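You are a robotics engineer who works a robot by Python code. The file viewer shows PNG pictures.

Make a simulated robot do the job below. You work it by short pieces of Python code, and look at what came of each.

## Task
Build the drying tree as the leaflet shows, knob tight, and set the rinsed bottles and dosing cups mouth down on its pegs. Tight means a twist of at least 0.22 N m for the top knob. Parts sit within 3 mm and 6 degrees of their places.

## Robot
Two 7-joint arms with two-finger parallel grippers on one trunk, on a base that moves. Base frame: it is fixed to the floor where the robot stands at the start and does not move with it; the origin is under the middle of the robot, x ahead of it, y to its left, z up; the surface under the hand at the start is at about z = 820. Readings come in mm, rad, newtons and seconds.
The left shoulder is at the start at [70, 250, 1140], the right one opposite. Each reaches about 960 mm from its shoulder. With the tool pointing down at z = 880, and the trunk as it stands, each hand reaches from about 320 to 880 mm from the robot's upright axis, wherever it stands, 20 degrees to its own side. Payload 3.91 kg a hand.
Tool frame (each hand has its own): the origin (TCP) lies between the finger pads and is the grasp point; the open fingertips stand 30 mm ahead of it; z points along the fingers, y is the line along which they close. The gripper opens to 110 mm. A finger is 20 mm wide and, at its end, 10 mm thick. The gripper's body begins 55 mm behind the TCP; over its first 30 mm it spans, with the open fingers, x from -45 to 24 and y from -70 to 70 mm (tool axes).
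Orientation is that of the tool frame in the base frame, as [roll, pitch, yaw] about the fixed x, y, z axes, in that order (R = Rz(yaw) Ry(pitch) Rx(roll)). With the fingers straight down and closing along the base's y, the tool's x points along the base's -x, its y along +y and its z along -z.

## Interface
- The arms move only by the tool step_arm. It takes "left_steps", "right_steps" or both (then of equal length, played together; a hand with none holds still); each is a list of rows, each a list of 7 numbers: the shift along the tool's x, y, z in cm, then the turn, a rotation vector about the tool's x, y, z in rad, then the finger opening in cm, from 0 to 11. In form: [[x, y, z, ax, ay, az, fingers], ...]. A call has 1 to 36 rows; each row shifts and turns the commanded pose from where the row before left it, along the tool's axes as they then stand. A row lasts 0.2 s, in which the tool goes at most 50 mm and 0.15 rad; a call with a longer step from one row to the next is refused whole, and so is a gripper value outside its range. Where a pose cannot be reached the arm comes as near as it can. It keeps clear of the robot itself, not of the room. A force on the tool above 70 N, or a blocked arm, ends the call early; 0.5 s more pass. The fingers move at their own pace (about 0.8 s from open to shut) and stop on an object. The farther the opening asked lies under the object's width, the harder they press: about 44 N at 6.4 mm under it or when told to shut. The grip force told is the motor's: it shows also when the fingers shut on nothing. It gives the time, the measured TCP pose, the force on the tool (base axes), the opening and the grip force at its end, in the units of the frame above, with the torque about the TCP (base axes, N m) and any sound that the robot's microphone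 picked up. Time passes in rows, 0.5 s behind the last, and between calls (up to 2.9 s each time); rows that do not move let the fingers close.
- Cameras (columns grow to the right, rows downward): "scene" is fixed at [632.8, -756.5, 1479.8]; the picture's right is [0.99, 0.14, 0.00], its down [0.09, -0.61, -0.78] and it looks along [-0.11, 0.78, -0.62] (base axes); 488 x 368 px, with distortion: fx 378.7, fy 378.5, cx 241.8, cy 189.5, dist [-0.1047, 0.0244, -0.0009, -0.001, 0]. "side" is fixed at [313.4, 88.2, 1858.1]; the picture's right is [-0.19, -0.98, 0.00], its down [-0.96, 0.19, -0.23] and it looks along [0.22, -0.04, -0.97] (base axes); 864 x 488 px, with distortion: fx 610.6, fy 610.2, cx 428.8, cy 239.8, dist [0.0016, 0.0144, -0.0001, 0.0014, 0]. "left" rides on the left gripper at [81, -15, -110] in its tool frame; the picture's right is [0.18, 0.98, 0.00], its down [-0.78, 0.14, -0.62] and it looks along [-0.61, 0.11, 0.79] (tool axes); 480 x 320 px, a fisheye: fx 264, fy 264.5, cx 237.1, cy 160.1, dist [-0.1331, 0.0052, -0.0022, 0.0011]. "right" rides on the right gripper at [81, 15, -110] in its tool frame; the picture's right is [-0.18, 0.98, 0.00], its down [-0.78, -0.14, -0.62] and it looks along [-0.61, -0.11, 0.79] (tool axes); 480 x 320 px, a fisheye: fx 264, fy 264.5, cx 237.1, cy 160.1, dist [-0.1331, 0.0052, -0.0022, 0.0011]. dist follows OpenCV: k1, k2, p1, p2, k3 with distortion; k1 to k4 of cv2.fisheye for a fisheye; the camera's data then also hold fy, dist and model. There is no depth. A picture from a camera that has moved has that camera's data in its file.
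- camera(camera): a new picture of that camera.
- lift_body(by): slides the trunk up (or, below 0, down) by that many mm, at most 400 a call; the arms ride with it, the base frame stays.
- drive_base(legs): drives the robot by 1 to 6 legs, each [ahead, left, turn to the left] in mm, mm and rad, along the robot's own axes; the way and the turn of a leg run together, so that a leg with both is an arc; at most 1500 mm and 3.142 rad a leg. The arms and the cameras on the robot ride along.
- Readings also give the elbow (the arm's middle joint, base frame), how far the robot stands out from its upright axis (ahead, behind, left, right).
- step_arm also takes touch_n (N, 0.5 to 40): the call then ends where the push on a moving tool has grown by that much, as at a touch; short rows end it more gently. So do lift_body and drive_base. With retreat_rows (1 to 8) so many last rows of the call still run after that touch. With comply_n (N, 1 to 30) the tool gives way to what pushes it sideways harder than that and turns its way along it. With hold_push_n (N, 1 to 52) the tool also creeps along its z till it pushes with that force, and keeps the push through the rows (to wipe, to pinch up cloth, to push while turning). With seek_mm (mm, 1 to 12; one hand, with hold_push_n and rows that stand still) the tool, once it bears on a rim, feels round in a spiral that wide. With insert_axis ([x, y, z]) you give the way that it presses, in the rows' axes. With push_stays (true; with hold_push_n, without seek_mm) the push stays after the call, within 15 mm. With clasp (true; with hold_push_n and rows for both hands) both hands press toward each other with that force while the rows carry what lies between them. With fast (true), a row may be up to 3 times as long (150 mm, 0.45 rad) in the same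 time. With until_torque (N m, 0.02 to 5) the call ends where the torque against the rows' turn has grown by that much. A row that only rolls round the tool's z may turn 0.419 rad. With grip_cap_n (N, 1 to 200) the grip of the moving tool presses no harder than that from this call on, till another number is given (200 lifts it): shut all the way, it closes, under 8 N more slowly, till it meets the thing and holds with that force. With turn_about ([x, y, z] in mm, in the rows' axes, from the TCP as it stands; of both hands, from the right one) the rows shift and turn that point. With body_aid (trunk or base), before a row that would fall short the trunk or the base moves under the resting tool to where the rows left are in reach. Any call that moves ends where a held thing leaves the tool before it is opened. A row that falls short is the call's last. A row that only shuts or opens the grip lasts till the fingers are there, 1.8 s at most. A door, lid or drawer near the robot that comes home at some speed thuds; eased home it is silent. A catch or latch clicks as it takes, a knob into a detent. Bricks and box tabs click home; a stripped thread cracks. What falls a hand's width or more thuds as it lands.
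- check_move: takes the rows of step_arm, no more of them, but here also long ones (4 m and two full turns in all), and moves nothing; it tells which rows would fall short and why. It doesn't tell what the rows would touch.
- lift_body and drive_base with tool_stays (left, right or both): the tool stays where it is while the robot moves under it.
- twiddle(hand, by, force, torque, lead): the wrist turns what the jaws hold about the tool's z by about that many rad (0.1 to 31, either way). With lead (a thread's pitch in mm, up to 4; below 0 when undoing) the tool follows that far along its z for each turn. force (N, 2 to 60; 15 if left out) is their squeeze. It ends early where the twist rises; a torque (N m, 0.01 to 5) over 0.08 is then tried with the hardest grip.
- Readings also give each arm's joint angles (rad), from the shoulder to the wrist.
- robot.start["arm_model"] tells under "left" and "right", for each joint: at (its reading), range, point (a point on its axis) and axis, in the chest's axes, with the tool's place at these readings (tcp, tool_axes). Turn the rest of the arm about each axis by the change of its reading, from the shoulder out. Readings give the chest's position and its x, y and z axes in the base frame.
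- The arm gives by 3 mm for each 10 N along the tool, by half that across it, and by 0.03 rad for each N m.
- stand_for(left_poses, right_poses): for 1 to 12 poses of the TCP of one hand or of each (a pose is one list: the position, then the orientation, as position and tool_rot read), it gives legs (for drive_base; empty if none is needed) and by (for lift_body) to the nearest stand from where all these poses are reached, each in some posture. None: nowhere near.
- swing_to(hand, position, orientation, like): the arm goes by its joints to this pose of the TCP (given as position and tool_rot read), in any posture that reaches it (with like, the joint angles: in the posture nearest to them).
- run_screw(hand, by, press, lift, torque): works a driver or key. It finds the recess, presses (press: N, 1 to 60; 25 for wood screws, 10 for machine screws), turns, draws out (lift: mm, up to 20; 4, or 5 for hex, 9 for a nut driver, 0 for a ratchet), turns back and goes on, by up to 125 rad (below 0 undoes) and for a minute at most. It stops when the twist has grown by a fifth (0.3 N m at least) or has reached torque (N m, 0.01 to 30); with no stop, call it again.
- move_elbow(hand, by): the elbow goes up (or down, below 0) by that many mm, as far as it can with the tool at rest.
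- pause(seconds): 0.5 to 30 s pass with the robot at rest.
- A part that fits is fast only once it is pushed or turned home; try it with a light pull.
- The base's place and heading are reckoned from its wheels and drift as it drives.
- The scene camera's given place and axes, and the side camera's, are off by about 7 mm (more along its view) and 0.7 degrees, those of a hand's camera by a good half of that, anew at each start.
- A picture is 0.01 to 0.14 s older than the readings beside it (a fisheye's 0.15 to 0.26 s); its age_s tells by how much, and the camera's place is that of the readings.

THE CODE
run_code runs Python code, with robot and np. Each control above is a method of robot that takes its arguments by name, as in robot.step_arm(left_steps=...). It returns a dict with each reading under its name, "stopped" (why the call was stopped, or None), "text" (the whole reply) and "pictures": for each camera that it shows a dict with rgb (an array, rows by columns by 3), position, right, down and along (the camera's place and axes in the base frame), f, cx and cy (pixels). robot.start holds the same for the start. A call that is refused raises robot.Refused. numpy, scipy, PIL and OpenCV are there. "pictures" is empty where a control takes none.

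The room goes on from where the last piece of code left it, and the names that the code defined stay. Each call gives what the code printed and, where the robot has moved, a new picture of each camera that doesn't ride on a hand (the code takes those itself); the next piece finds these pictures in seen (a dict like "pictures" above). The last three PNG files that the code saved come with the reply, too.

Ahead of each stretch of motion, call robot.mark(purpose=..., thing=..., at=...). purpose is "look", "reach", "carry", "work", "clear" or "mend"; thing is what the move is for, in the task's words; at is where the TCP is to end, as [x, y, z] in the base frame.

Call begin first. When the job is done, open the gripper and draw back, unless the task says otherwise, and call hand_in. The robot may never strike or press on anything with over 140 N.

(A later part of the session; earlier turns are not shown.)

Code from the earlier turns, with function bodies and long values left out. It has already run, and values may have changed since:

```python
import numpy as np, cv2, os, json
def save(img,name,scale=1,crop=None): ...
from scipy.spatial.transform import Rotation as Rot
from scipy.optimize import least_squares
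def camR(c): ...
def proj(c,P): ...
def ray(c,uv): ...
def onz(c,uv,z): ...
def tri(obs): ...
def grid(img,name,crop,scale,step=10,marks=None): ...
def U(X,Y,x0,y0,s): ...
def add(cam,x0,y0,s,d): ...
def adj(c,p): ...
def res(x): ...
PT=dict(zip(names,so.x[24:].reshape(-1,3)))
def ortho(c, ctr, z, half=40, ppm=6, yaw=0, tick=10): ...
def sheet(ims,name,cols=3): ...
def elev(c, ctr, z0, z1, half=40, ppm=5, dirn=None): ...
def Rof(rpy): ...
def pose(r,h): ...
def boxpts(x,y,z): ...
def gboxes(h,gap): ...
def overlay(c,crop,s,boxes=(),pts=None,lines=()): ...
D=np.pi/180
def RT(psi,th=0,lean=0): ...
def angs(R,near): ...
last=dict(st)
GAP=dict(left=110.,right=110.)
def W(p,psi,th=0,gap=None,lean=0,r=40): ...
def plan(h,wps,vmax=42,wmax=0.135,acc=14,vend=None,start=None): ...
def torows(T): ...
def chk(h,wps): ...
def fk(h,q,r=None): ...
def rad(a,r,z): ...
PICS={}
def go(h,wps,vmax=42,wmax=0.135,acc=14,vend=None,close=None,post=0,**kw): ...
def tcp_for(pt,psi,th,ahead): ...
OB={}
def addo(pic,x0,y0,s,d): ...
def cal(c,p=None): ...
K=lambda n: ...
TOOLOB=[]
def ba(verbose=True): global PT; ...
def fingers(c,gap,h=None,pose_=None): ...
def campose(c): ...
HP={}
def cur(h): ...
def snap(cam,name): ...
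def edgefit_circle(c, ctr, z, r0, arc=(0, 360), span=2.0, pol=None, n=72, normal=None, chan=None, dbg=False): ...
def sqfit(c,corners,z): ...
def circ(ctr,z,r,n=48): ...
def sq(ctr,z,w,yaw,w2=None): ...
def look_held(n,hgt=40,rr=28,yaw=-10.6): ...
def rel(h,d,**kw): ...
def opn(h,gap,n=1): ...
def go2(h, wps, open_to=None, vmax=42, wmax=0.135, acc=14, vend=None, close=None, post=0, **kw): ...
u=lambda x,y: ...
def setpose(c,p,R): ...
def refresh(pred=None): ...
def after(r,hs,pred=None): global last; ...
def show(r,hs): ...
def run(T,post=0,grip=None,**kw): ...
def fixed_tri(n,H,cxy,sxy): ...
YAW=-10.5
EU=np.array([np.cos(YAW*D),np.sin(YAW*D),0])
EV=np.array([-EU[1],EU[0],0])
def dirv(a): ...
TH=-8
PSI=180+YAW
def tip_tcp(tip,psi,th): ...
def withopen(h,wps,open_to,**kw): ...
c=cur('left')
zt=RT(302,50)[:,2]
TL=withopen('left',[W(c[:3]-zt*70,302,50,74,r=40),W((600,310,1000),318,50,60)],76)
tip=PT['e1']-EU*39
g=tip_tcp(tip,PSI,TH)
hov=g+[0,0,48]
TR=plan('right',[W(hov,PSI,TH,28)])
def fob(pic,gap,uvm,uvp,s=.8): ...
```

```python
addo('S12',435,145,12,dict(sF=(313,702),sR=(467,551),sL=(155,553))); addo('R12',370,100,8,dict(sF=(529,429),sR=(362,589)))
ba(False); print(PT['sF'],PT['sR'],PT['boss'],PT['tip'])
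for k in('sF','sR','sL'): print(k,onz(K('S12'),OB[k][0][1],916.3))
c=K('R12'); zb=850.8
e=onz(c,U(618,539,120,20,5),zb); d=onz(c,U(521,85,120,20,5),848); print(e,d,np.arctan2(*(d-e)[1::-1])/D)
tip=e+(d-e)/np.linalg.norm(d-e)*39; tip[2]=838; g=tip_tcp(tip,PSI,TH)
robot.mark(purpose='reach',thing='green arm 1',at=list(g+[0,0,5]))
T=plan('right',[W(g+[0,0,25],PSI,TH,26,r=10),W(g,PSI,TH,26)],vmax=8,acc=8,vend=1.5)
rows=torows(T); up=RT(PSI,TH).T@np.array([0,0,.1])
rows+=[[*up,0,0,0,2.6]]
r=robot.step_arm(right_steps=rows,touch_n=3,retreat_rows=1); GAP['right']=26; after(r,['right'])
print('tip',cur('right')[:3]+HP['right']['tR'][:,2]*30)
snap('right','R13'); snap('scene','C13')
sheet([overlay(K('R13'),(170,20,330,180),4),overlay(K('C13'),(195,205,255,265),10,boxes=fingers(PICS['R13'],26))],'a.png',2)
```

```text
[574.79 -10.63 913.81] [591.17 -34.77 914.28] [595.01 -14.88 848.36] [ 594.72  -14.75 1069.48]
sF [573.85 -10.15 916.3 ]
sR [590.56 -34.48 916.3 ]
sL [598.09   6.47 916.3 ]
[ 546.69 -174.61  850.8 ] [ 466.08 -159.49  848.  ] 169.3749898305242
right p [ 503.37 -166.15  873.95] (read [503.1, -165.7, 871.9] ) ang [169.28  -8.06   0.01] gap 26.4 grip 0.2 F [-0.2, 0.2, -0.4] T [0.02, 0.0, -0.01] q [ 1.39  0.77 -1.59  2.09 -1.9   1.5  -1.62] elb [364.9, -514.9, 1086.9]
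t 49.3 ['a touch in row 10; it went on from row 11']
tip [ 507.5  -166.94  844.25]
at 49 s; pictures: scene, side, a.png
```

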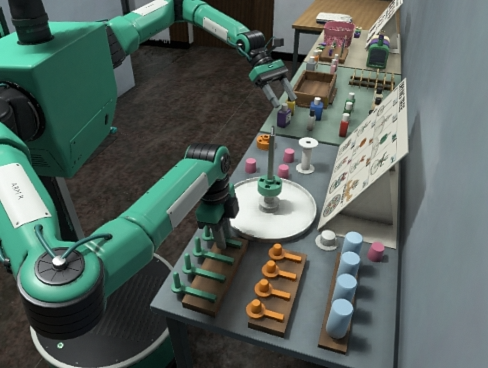

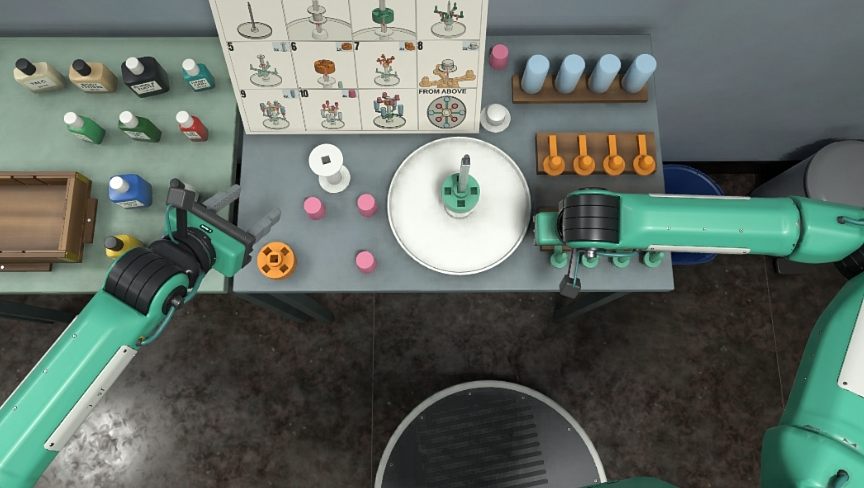

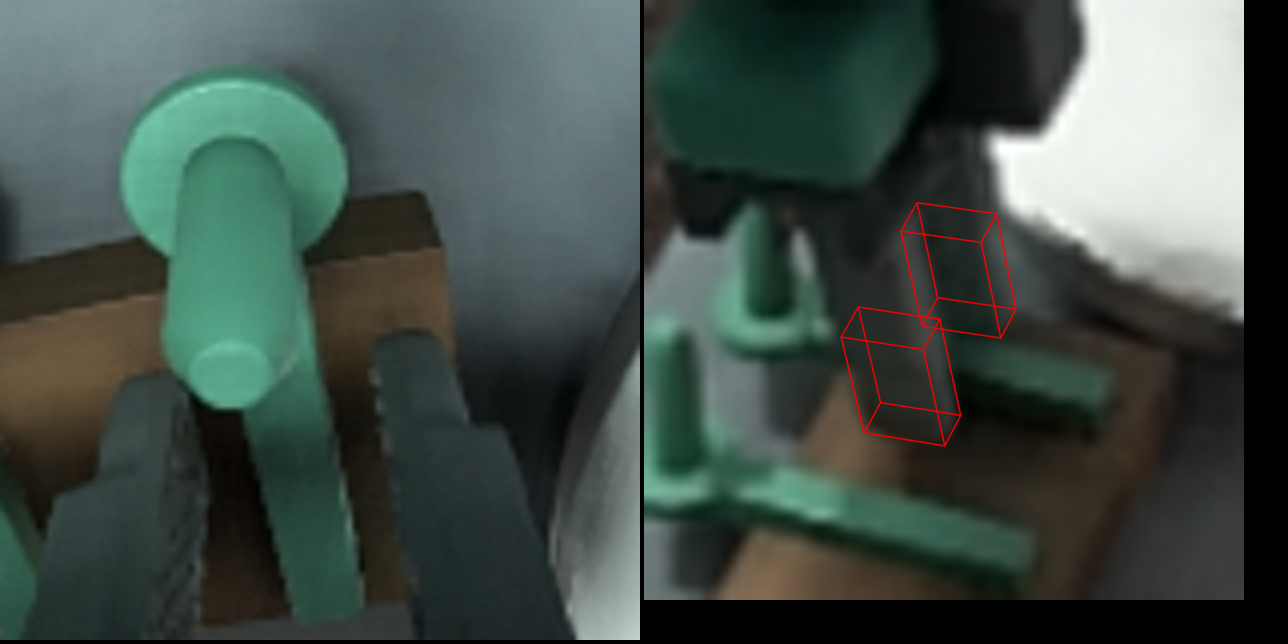

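```python
def shut(h,gap=0,**kw):
    r=robot.step_arm(**{h+'_steps':[[0,0,0,0,0,0,gap/10]]},**kw); GAP[h]=gap
    return after(r,[h],{k:(HP[k]['tp'],HP[k]['tR']) for k in HP})
shut('right',0)
assert 8<last['right_finger_gap']<14
c=snap('right','R14')
# the arm's end (top of the bar) in the tool frame; the jaws centre it across
E_T=(e-c['tp'])@c['tR']; print(E_T); E_T[1]=0
HUB=np.array([594.6,-14.5]); ZH=915.0
def arm_tcp(a,zbar,r_end=15.6,th=TH): return np.r_[HUB,zbar]+dirv(a)*r_end-RT(a,th)@E_T
p0=cur('right')[:3]; tg=arm_tcp(PSI,ZH+8+29)
robot.mark(purpose='carry',thing='green arm 1',at=list(arm_tcp(PSI,ZH+8)))
T1=plan('right',[W(p0+[0,0,30],PSI,TH,r=1),W(p0+[0,0,125],PSI,TH,r=60),W(tg+[-4,-25,18],PSI,TH,r=25),W(tg,PSI,TH)],acc=9,vend=7)
r=run(dict(right=T1))
snap('right','R15'); snap('scene','C15'); snap('side','S15')
def armlines(c,L=82.3,rd=14,tl=20,w=12):
    # wire model of the held arm, from the tool pose of picture c
    Rb=c['tR']@RT(0,TH).T; e0=c['tp']+c['tR']@E_T
    B=[e0+boxpts((0,L-rd),(-w/2,w/2),(-8,0))@Rb.T, e0+boxpts((0,10),(-5,5),(-8-tl,-8))@Rb.T]
    return B,[e0+circ((L,0),-2.7,rd)@Rb.T]
def hublines(ctr,z,yaw):
    return [circ(ctr,z,30.3)]+[sq(np.r_[ctr,0]+dirv(yaw+90*k)*20.6,z,11,yaw) for k in range(4)]
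B,ln=armlines(PICS['R15']); ln+=hublines(HUB,ZH,YAW)
save(overlay(K('R15'),(160,20,330,200),6,boxes=B,lines=ln),'a.png')
sheet([overlay(K('C15'),(225,145,295,205),12),overlay(K('C15'),(225,145,295,205),12,boxes=B,lines=ln)],'b.png',2)
```

```text
right p [ 503.38 -166.28  874.11] (read [503.1, -165.9, 872.2] ) ang [169.3   -8.04   0.02] gap 10.7 grip 43.9 F [0.6, 1.1, 0.2] T [0.03, -0.01, 0.01] q [ 1.39  0.77 -1.58  2.09 -1.9   1.51 -1.62] elb [364.9, -514.9, 1086.9]
t 49.9 []
[-40.42  -0.14  29.25]
rows 12
right p [535.2   -3.76 975.23] (read [533.2, -3.9, 973.3] ) ang [169.39  -7.99   0.03] gap 10.7 grip 44.2 F [-0.8, 0.4, -0.1] T [0.04, -0.02, -0.05] q [ 1.55  0.34 -1.5   1.83 -1.72  1.66 -1.48] elb [453.4, -367.4, 1139.5]
t 52.8 []
 err [-0.7  -0.14 -0.11 -0.11  0.01  0.03]
at 53 s; pictures: scene, side, a.png, b.png
```

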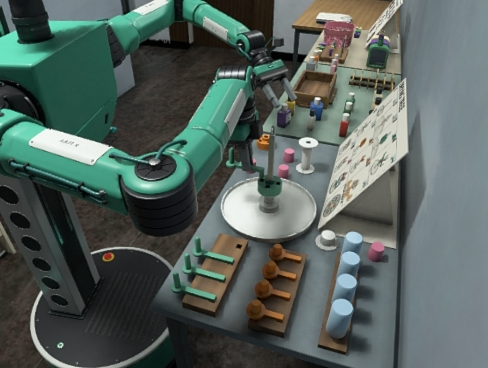

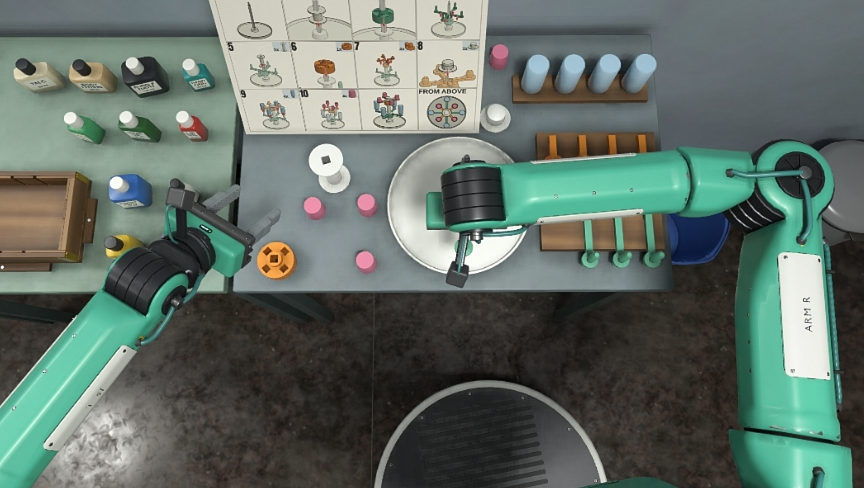

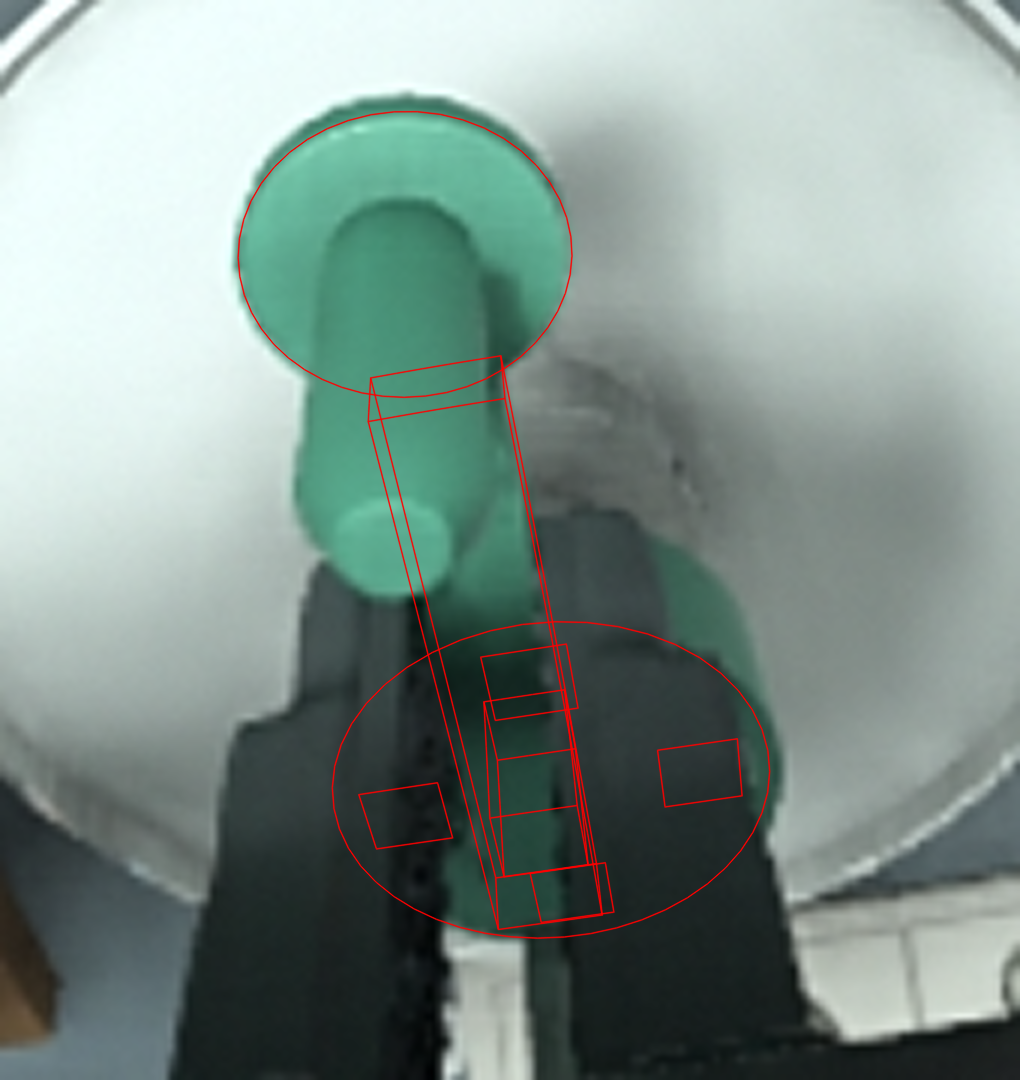

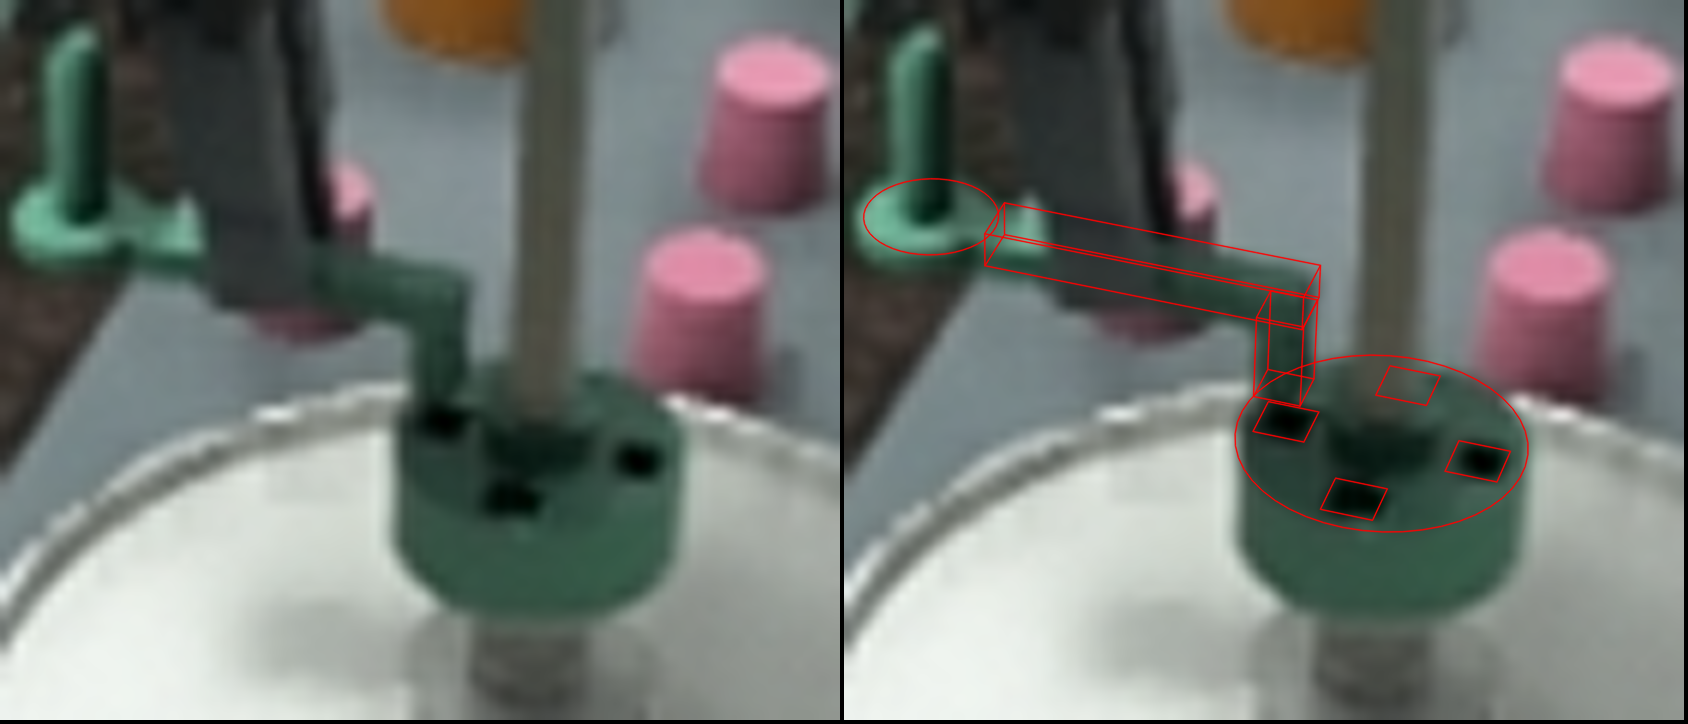

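```python
for nm_ in ('S0','R0','L0','R12','L3','C0'):
    for z in (834,838,842):
        print(nm_,z,edgefit_circle(K(nm_),HUB,z,119,span=5,pol=-1,n=120))
save(PICS['R15'],'a.png',2.5)
B,ln=armlines(PICS['R15'])
sheet([overlay(K('S15'),(435,215,495,290),9),overlay(K('S15'),(435,215,495,290),9,boxes=B,lines=ln)],'b.png',2)
```

```text
S0 834 (array([596.63, -15.22]), np.float64(124.62756454624014), np.float64(0.11043322073307849), np.int64(120))
S0 838 (array([595.52, -14.78]), np.float64(124.13711181903618), np.float64(0.130400463803376), np.int64(120))
S0 842 (array([594.4, -14.4]), np.float64(123.63798161796075), np.float64(0.1172598728722889), np.int64(118))
R0 834 (array([594.57, -15.11]), np.float64(117.04290462563401), np.float64(0.4468969886395513), np.int64(93))
R0 838 (array([596.23, -14.58]), np.float64(124.7576306736273), np.float64(0.26413511987288985), np.int64(109))
R0 842 (array([594.38, -15.55]), np.float64(123.52716653508186), np.float64(0.2353576410351934), np.int64(110))
L0 834 (array([594.75,  -9.68]), np.float64(118.01340411583453), np.float64(0.6311438624512391), np.int64(89))
L0 838 (array([587.96, -14.2 ]), np.float64(123.61265606091746), np.float64(1.7504796278312398), np.int64(83))
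L0 842 (array([595.22, -11.78]), np.float64(123.93028110301701), np.float64(0.25084839303671913), np.int64(89))
R12 834 (array([594.79, -12.32]), np.float64(121.36736283695122), np.float64(1.242903996839999), np.int64(78))
R12 838 (array([597.85, -15.59]), np.float64(125.32112881301725), np.float64(0.3102785389302909), np.int64(86))
R12 842 (array([590.02, -13.54]), np.float64(117.05234762987327), np.float64(1.0833457197063012), np.int64(84))
L3 834 (array([594.57, -14.22]), np.float64(118.97370191710972), np.float64(2.8401876691307564), np.int64(81))
L3 838 (array([594.88, -15.28]), np.float64(124.74409931818462), np.float64(0.90969523300069), np.int64(79))
L3 842 (array([593.85, -12.85]), np.float64(124.92263345715784), np.float64(0.9066242917061444), np.int64(86))
C0 834 (array([595.37, -16.17]), np.float64(117.0728020585804), np.float64(0.6009015155597979), np.int64(106))
C0 838 (array([594.79, -11.76]), np.float64(124.6621347090613), np.float64(0.3031950827143888), np.int64(116))
C0 842 (array([595.01, -16.37]), np.float64(123.92233798536458), np.float64(0.2379047616349652), np.int64(115))
at 53 s; pictures: a.png, b.png
```

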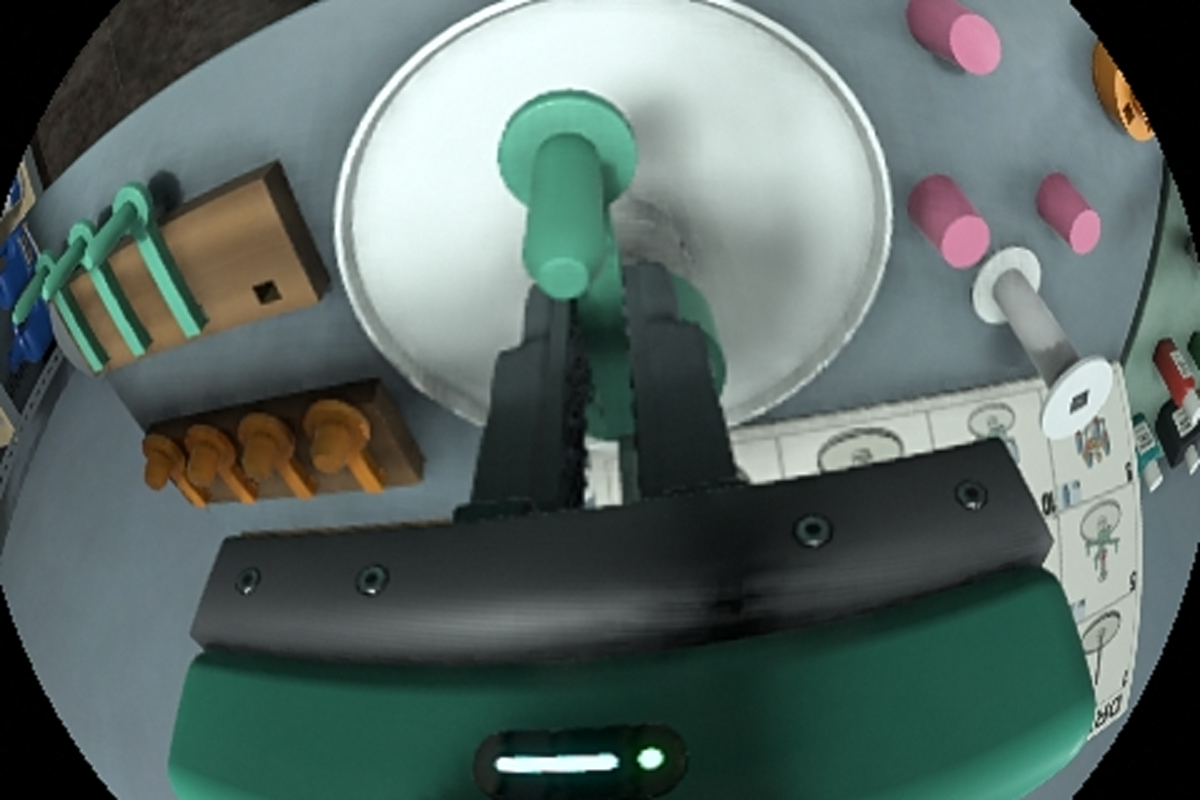

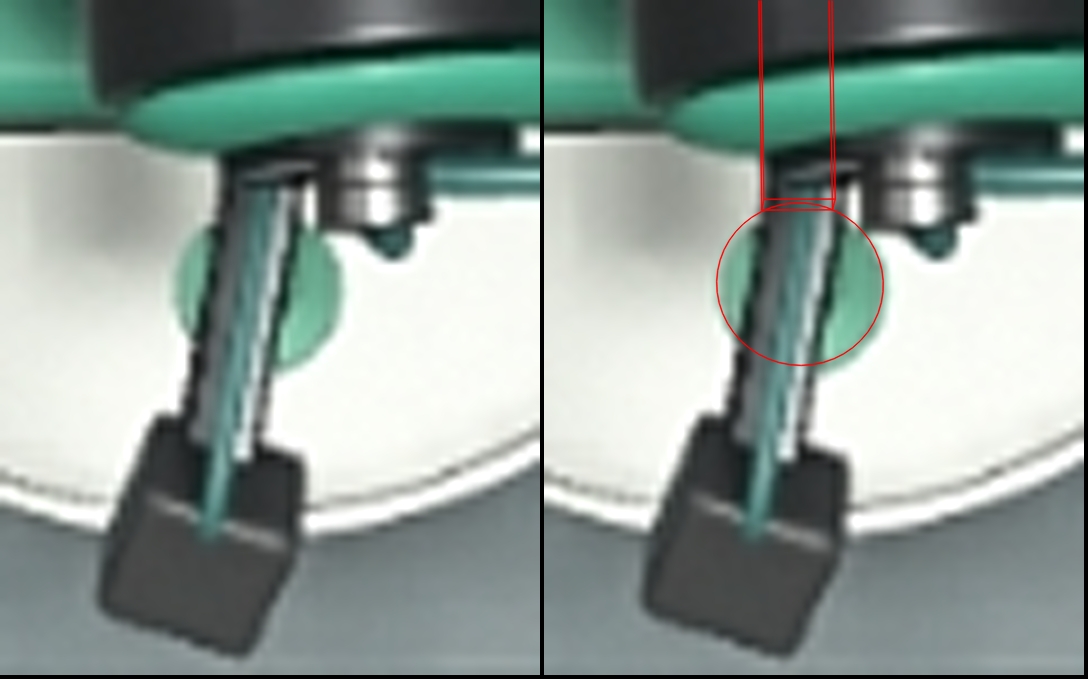

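```python
from scipy.ndimage import map_coordinates, gaussian_filter1d
RIM=dict(c=np.array([594.7,-14.6]),z=841.0,r=123.8)
def edgepts(c,P,Nn,span_px=4,pol=None,minw=3):
    # P: 3D points, Nn: outward directions; returns found edge pixels, image normals, ok
    uv=proj(c,P); t=np.gradient(uv,axis=0); n=np.c_[t[:,1],-t[:,0]]; n/=np.linalg.norm(n,axis=1)[:,None]+1e-9
    n*=np.sign(((proj(c,P+Nn*.5)-uv)*n).sum(1))[:,None]
    s=np.linspace(-span_px,span_px,int(span_px*10)+1); Q=uv[:,None]+s[None,:,None]*n[:,None]
    img=c['rgb'].astype(np.float32)
    v=np.stack([map_coordinates(img[...,k],[Q[...,1],Q[...,0]],order=3,mode='nearest') for k in range(3)],-1)
    gr=gaussian_filter1d(v,1.5,axis=1,order=1,mode='nearest'); gm=np.linalg.norm(gr,axis=2) if pol is None else pol*gr.sum(2)/3**.5
    j=gm.argmax(1); w=gm.max(1); Hh,Ww=img.shape[:2]
    ok=(j>1)&(j<len(s)-2)&(w>minw)&(uv[:,0]>4)&(uv[:,0]<Ww-4)&(uv[:,1]>4)&(uv[:,1]<Hh-4)
    return Q[np.arange(len(P)),j],n,ok,v[np.arange(len(P)),np.clip(j-5,0,None)]
def locate(c,dbg=None,rs=.002):
    a=np.linspace(0,2*np.pi,240,endpoint=False); Nn=np.c_[np.cos(a),np.sin(a),0*a]; P=np.r_[RIM['c'],RIM['z']]+Nn*RIM['r']
    x=np.zeros(6)
    def cc(x):
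        o=dict(c); Rd=Rot.from_rotvec(x[3:]).as_matrix(); o['position']=c['tp']+x[:3]+Rd@(c['position']-c['tp']); o['right'],o['down'],o['along']=camR(c)@Rd.T; return o
    for span in (4,2):
        E,n,ok,inside=edgepts(cc(x),P,Nn,span,pol=-1,minw=6)
        ok&=inside.min(1)>130
        ok&=((c['position'][:2]-RIM['c'])@Nn[:,:2].T<RIM['r']-5)
        ok&=E[:,1]<175+(E[:,0]-240)*(-.15 if c['cam']=='right' else .12)+12
        so=least_squares(lambda x:np.r_[((proj(cc(x),P[ok])-E[ok])*n[ok]).sum(1)/.4,x[:3]/2.5,x[3:]/rs],x,loss='cauchy'); x=so.x
    if dbg:
        im=overlay(cc(x),(40,0,440,220),3,lines=[P])
        for e_ in E[ok]: cv2.circle(im,(int((e_[0]-40+.5)*3),int((e_[1]+.5)*3)),1,(0,0,255),-1)
        save(im,dbg)
    print('locate',x[:3],x[3:]/D,'n',ok.sum(),'med',np.median(np.abs(so.fun[:-6]))*.4)
    return x
for nm_ in ('R0','R12','R13','L0','L1','L3'): print(nm_,end=' '); locate(K(nm_))
x=locate(K('R15'),'a.png')
```

```text
R0 locate [-0.31  0.49  0.14] [-0.  0.  0.] n 119 med 0.17061799279226197
R12 locate [-0.68  3.75 -0.32] [-0.    0.02  0.01] n 67 med 0.12290093356792459
R13 locate [-0.17 -0.33 -1.08] [-0.01  0.01 -0.  ] n 7 med 0.00795466011122423
L0 locate [-0.22 -3.44 -1.62] [ 0.01 -0.01 -0.  ] n 107 med 0.1861398382139451
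L1 locate [ 0.1   1.67 -0.07] [ 0.03 -0.06 -0.  ] n 85 med 0.1461923819335592
L3 locate [ 0.27 -1.49 -2.52] [-0.01 -0.01  0.  ] n 76 med 0.21188973909248682
locate [-0.72 -0.92 -0.34] [ 0.07  0.11 -0.  ] n 132 med 0.182462370170936
at 53 s; pictures: a.png
```

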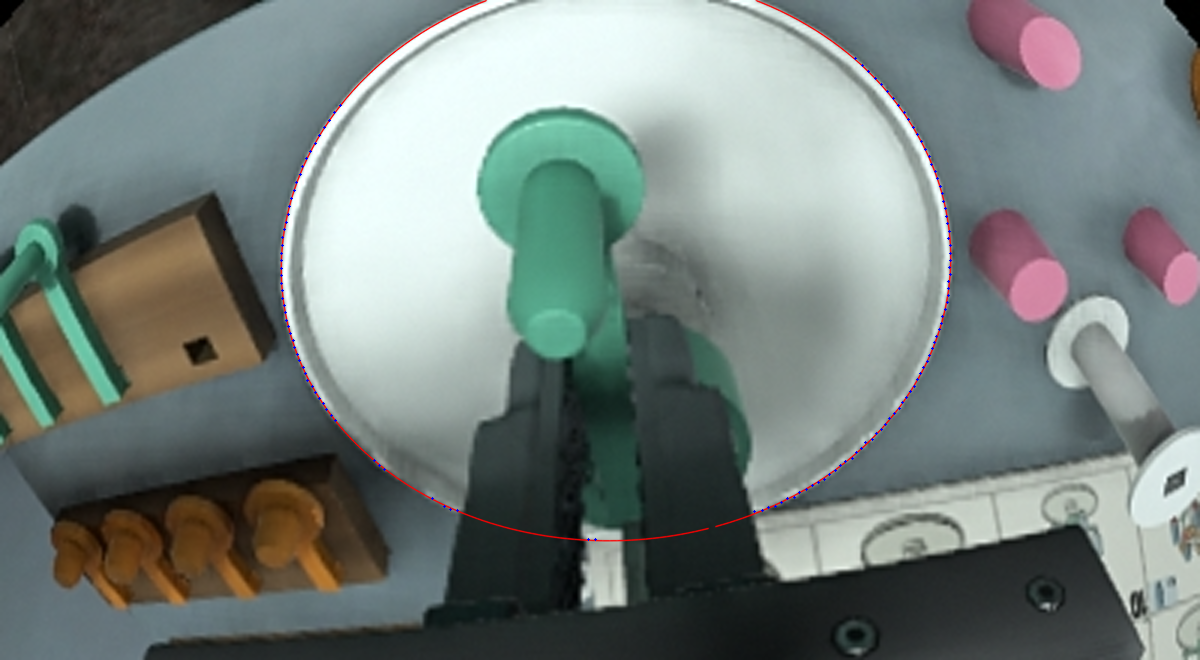

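```python
def down(h,d,depth,touch=5,v=4,ang=None,**kw):
    c=cur(h); a=c[3:6] if ang is None else ang
    return go(h,[W(c[:3]+[d[0],d[1],-min(3,depth/3)],a[0],a[1],lean=a[2],r=2),W(c[:3]+[d[0],d[1],-depth],a[0],a[1],lean=a[2])],vmax=v,wmax=.05,acc=10,touch_n=touch,**kw)
r=down('right',(1.4,0.9),33,ang=(PSI,TH,0))
def armlook(n):
    snap('right','R%d'%n); snap('scene','C%d'%n); snap('side','S%d'%n); c=PICS['R%d'%n]
    e0=c['tp']+c['tR']@E_T; print('bar end',e0,'radius',np.linalg.norm(e0[:2]-HUB))
    B,ln=armlines(c); ln+=hublines(HUB,ZH,YAW); u=proj(K('C%d'%n),e0)[0].astype(int); cr=(u[0]-42,u[1]-28,u[0]+42,u[1]+32)
    sheet([overlay(K('C%d'%n),cr,10),overlay(K('C%d'%n),cr,10,boxes=B,lines=ln)],'b.png',2)
    save(overlay(K('R%d'%n),(160,20,330,200),4,boxes=B,lines=ln),'a.png')
armlook(16)
```

```text
rows 9
right p [535.89  -2.62 963.81] (read [534.5, -1.9, 963.2] ) ang [169.38  -7.96   0.15] gap 10.7 grip 43.9 F [-0.4, -0.7, -0.6] T [-0.01, 0.01, 0.03] q [ 1.53  0.34 -1.51  1.82 -1.73  1.64 -1.48] elb [455.3, -363.8, 1132.2]
t 54.2 ["stopped in row 5 (right hand): the force on the tool changed by as much as was asked; the commanded pose now lies on the row's line, as far along as the tool got"]
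 err [-0.71  0.24 21.59 -0.12  0.04  0.15]
bar end [579.2  -10.82 940.44] radius 15.83187467993374
at 54 s; pictures: scene, side, b.png, a.png
```

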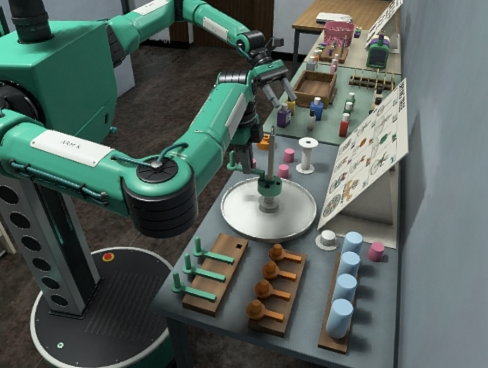

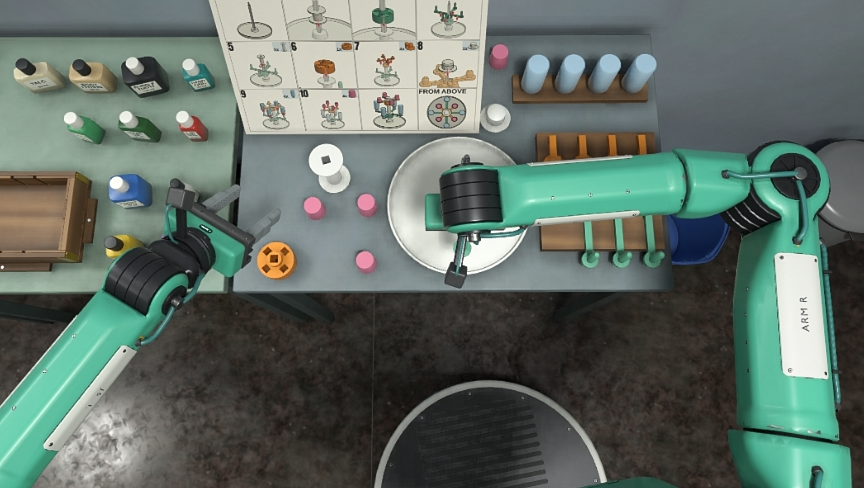

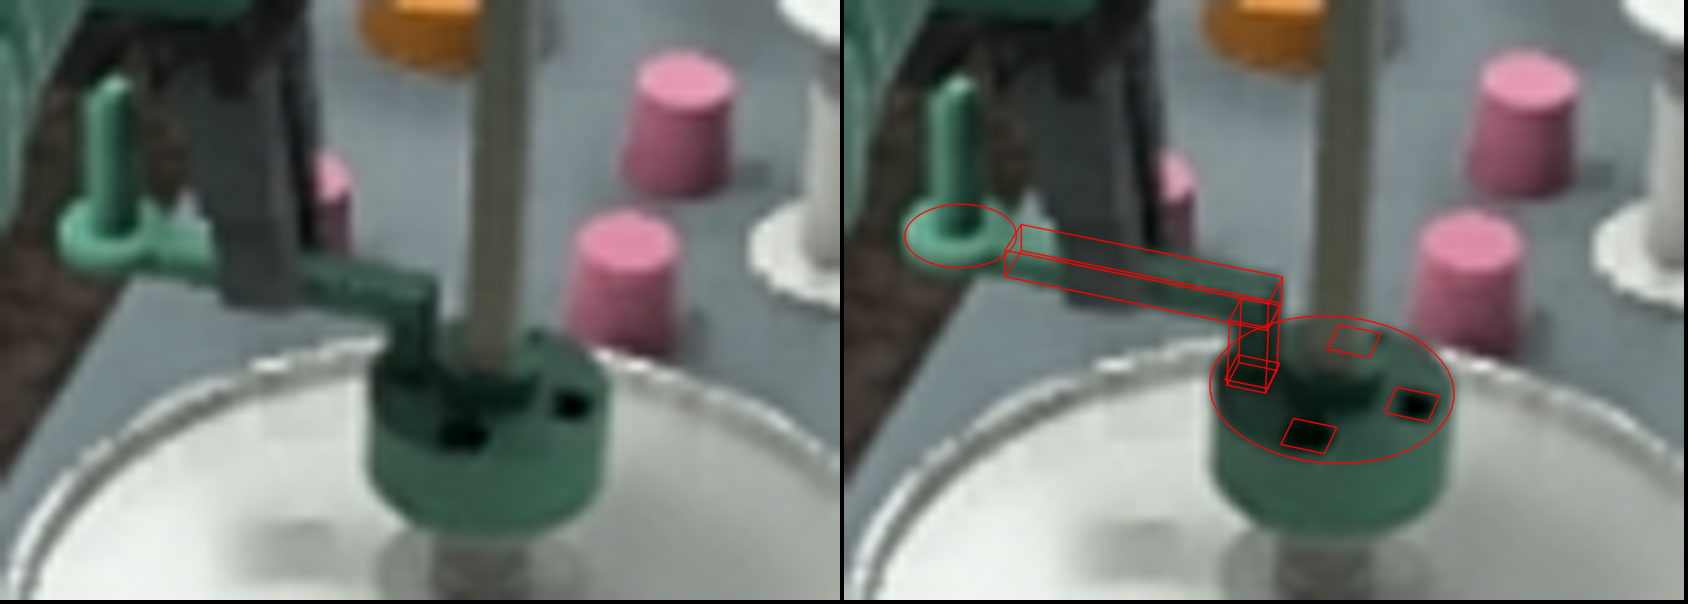

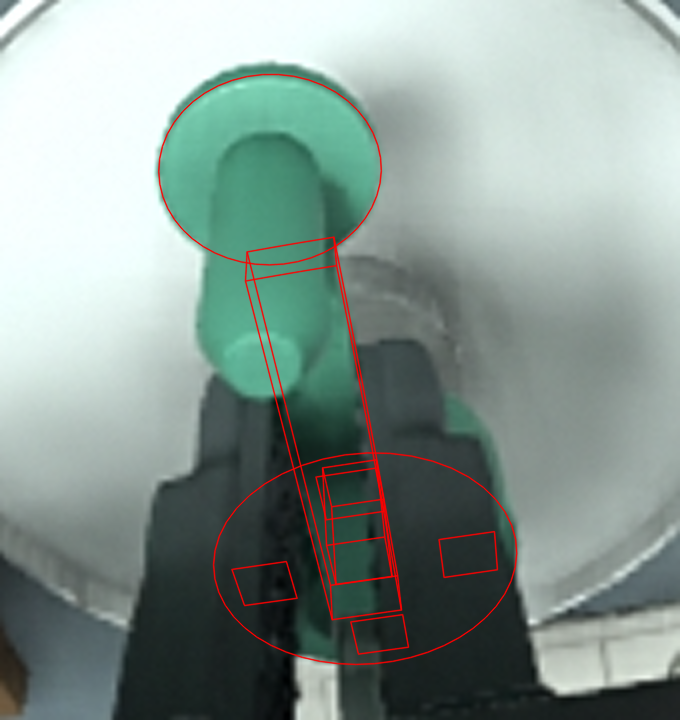

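```python
x=locate(K('R16')); c=PICS['R16']; e0=c['tp']+x[:3]+c['tR']@E_T; print(e0,(e0[:2]-HUB)@EU[:2],(e0[:2]-HUB)@EV[:2])
print(last['text'])
def bright(c,g=.6):
    o=dict(c); o['rgb']=(255*(c['rgb']/255.)**g).astype(np.uint8); return o
sheet([overlay(bright(K(n)),(250,160,282,192),18) for n in('C12','C15','C16')],'a.png',3)
sheet([overlay(bright(K(n),.5),(205,30,285,200),6) for n in('R14','R15','R16')],'b.png',3)
```

```text
locate [0.21 0.16 0.53] [0.2 0.1 0. ] n 133 med 0.150921514327866
[579.41 -10.66 940.97] -15.637093887783617 1.007706892971374
clock: 54.2
left_position: [596.5, 309.2, 1003.2]
left_tool_rot: [-3.133, -0.87, -0.734]
left_contact_force: [0.0, 0.0, 0.7]
left_torque: [0.0, 0.0, 0.0]
left_finger_gap: 60.9
left_gripper_force: 0.2
left_joint angles: [1.979, 1.278, -2.096, 2.028, -1.52, 0.529, -0.019]
left_elbow: [194.5, 629.9, 1188.5]
right_position: [534.5, -1.9, 963.2]
right_tool_rot: [-3.137, 0.136, 2.956]
right_contact_force: [-0.4, -0.7, -0.6]
right_torque: [-0.01, 0.01, 0.03]
right_finger_gap: 10.7
right_gripper_force: 43.9
right_joint angles: [1.534, 0.339, -1.508, 1.824, -1.731, 1.642, -1.482]
right_elbow: [455.3, -363.8, 1132.2]
right joints allow a turn about the tool's z of: [4.538, -1.396]
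trunk travel left (down, up): [-581.0, 359.0]
robot x, y, heading: [2.5, -0.1, 0.004]
stands out: [646.0, 290.0, 709.0, 425.0]
chest position: [5.1, 1.3, 1144.4]
chest axes: [[1.0, 0.0, -0.0036], [0.0, 1.0, -0.0014], [0.0036, 0.0014, 1.0]]
stopped in row 5 (right hand): the force on the tool changed by as much as was asked; the commanded pose now lies on the row's line, as far along as the tool got
at 54 s; pictures: a.png, b.png
```

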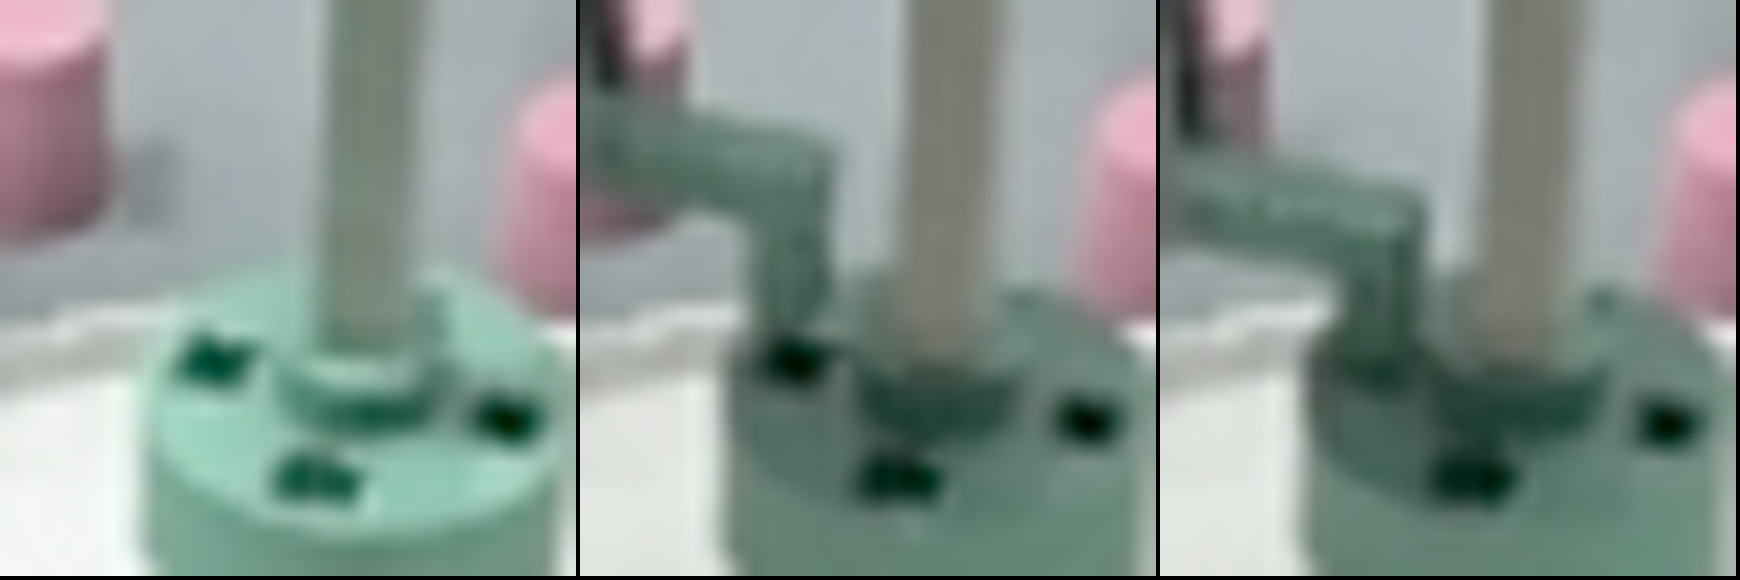

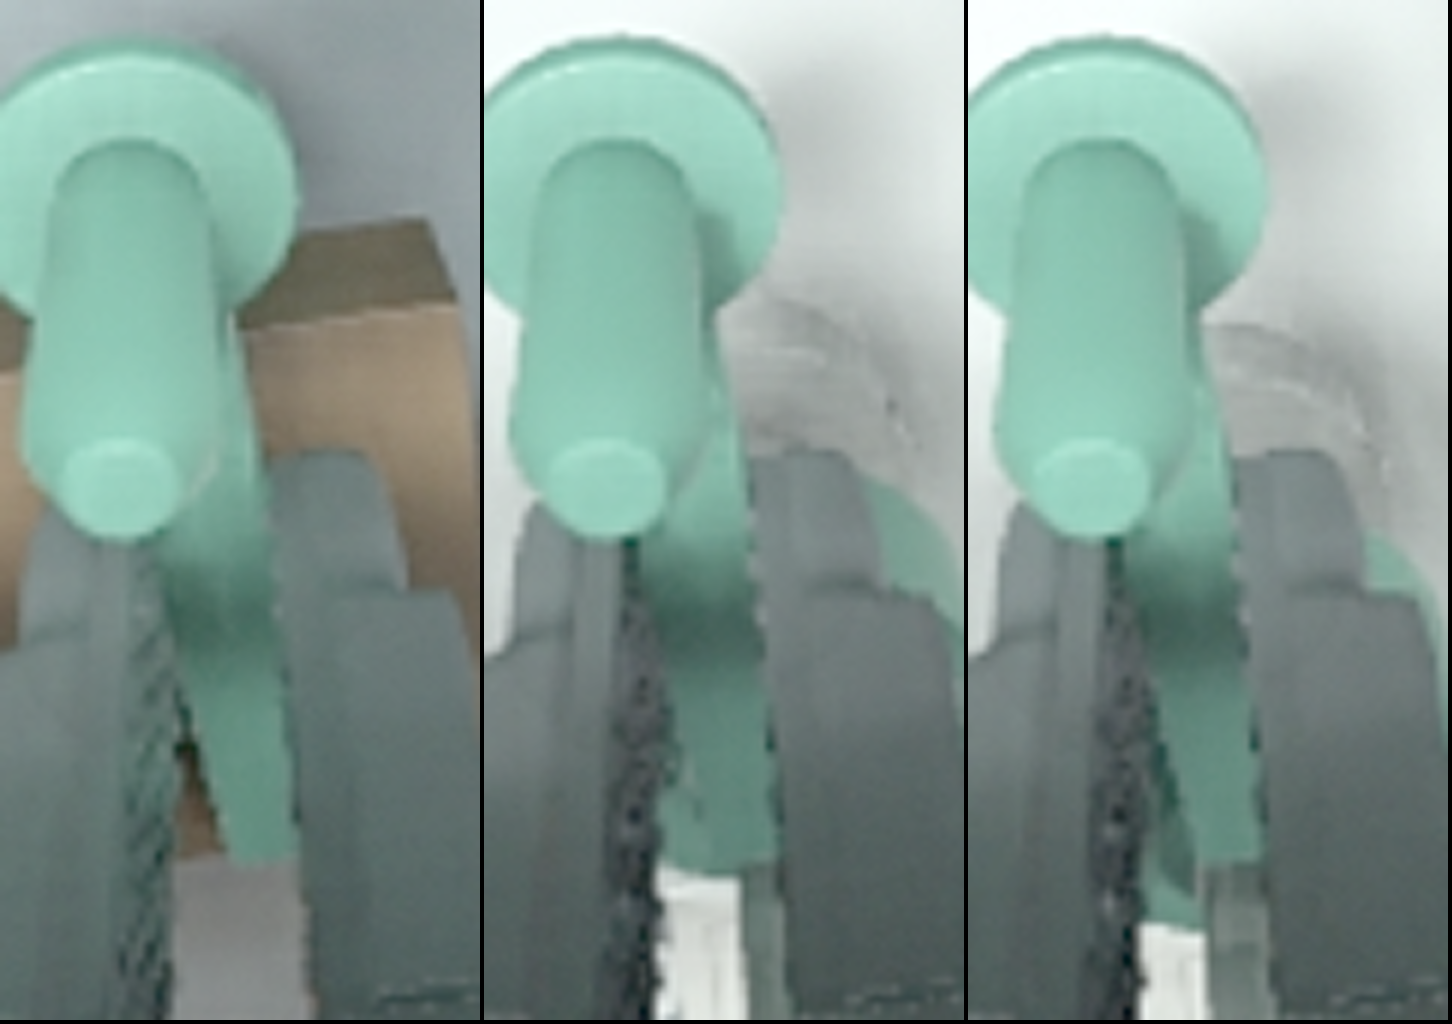

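```python
def postbox(z0=900,z1=1050,w=11.6): return np.r_[HUB,0]+boxpts((-w/2,w/2),(-w/2,w/2),(z0,z1))@Rot.from_euler('z',YAW*D).as_matrix().T
B,ln=armlines(PICS['R16'])
sheet([overlay(bright(K('R16'),.5),(222,130,272,205),12),overlay(bright(K('R16'),.5),(222,130,272,205),12,boxes=[B[0],postbox(923)],lines=[circ(HUB,ZH,30.3),circ(HUB,ZH+8,12)])],'a.png',2)
```

```text
at 54 s; pictures: a.png
```

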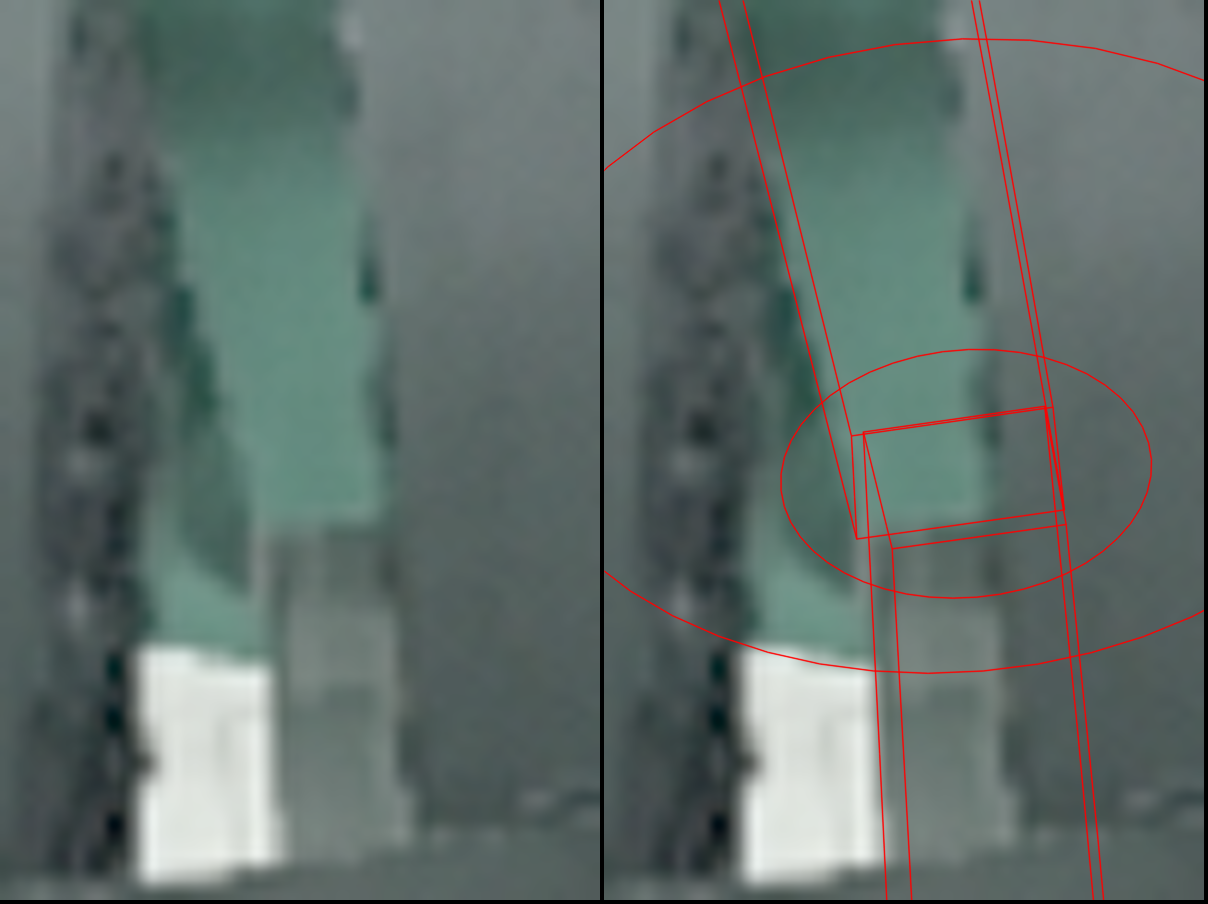

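```python
ctr=PT['e1']-EU*5
sheet([ortho(K(n),ctr,840.3,20,10,YAW*D,5) for n in('R15','R16','C16')]+[ortho(K(n),PT['e2']-EU*5,z,20,10,YAW*D,5) for n,z in(('S0',840.3),('S0',850.8),('R0',850.8))],'a.png',3)
```

```text
at 54 s; pictures: a.png
```

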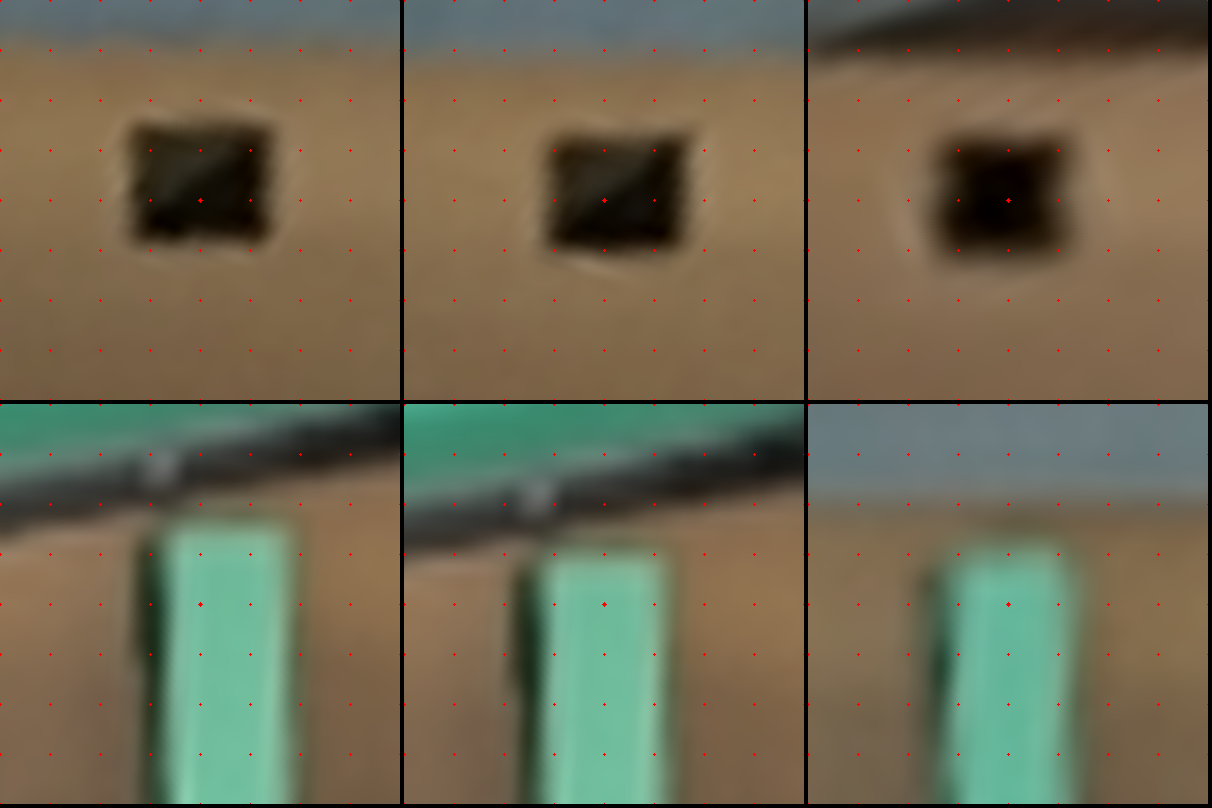

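```python
def seek(h,mm=2,push=8,n=1):
    ax=HP[h]['tR'].T@np.array([0,0,-1.])
    r=robot.step_arm(**{h+'_steps':[[0,0,0,0,0,0,GAP[h]/10]]*n},hold_push_n=push,seek_mm=mm,insert_axis=[float(a) for a in ax])
    return after(r,[h])
robot.mark(purpose='work',thing='green arm 1',at=list(arm_tcp(PSI,ZH+8)))
r=seek('right',2,7)
armlook(17)
```

```text
right p [536.13  -3.5  947.11] (read [535.1, -1.1, 946.5] ) ang [169.05  -8.96   0.23] gap 10.7 grip 43.7 F [-1.0, 0.1, 0.1] T [0.0, 0.0, -0.01] q [ 1.51  0.34 -1.53  1.83 -1.77  1.62 -1.47] elb [452.6, -365.3, 1123.5]
t 57.5 ['the right tool went since the first touch: [0.4, -0.1, -16.2]', 'stopped in row 1 (right hand): it sank and bears again, or is held from two sides; the commanded pose is now the measured one']
bar end [579.78 -12.07 924.51] radius 15.020509800830034
at 57 s; pictures: scene, side, b.png, a.png
```

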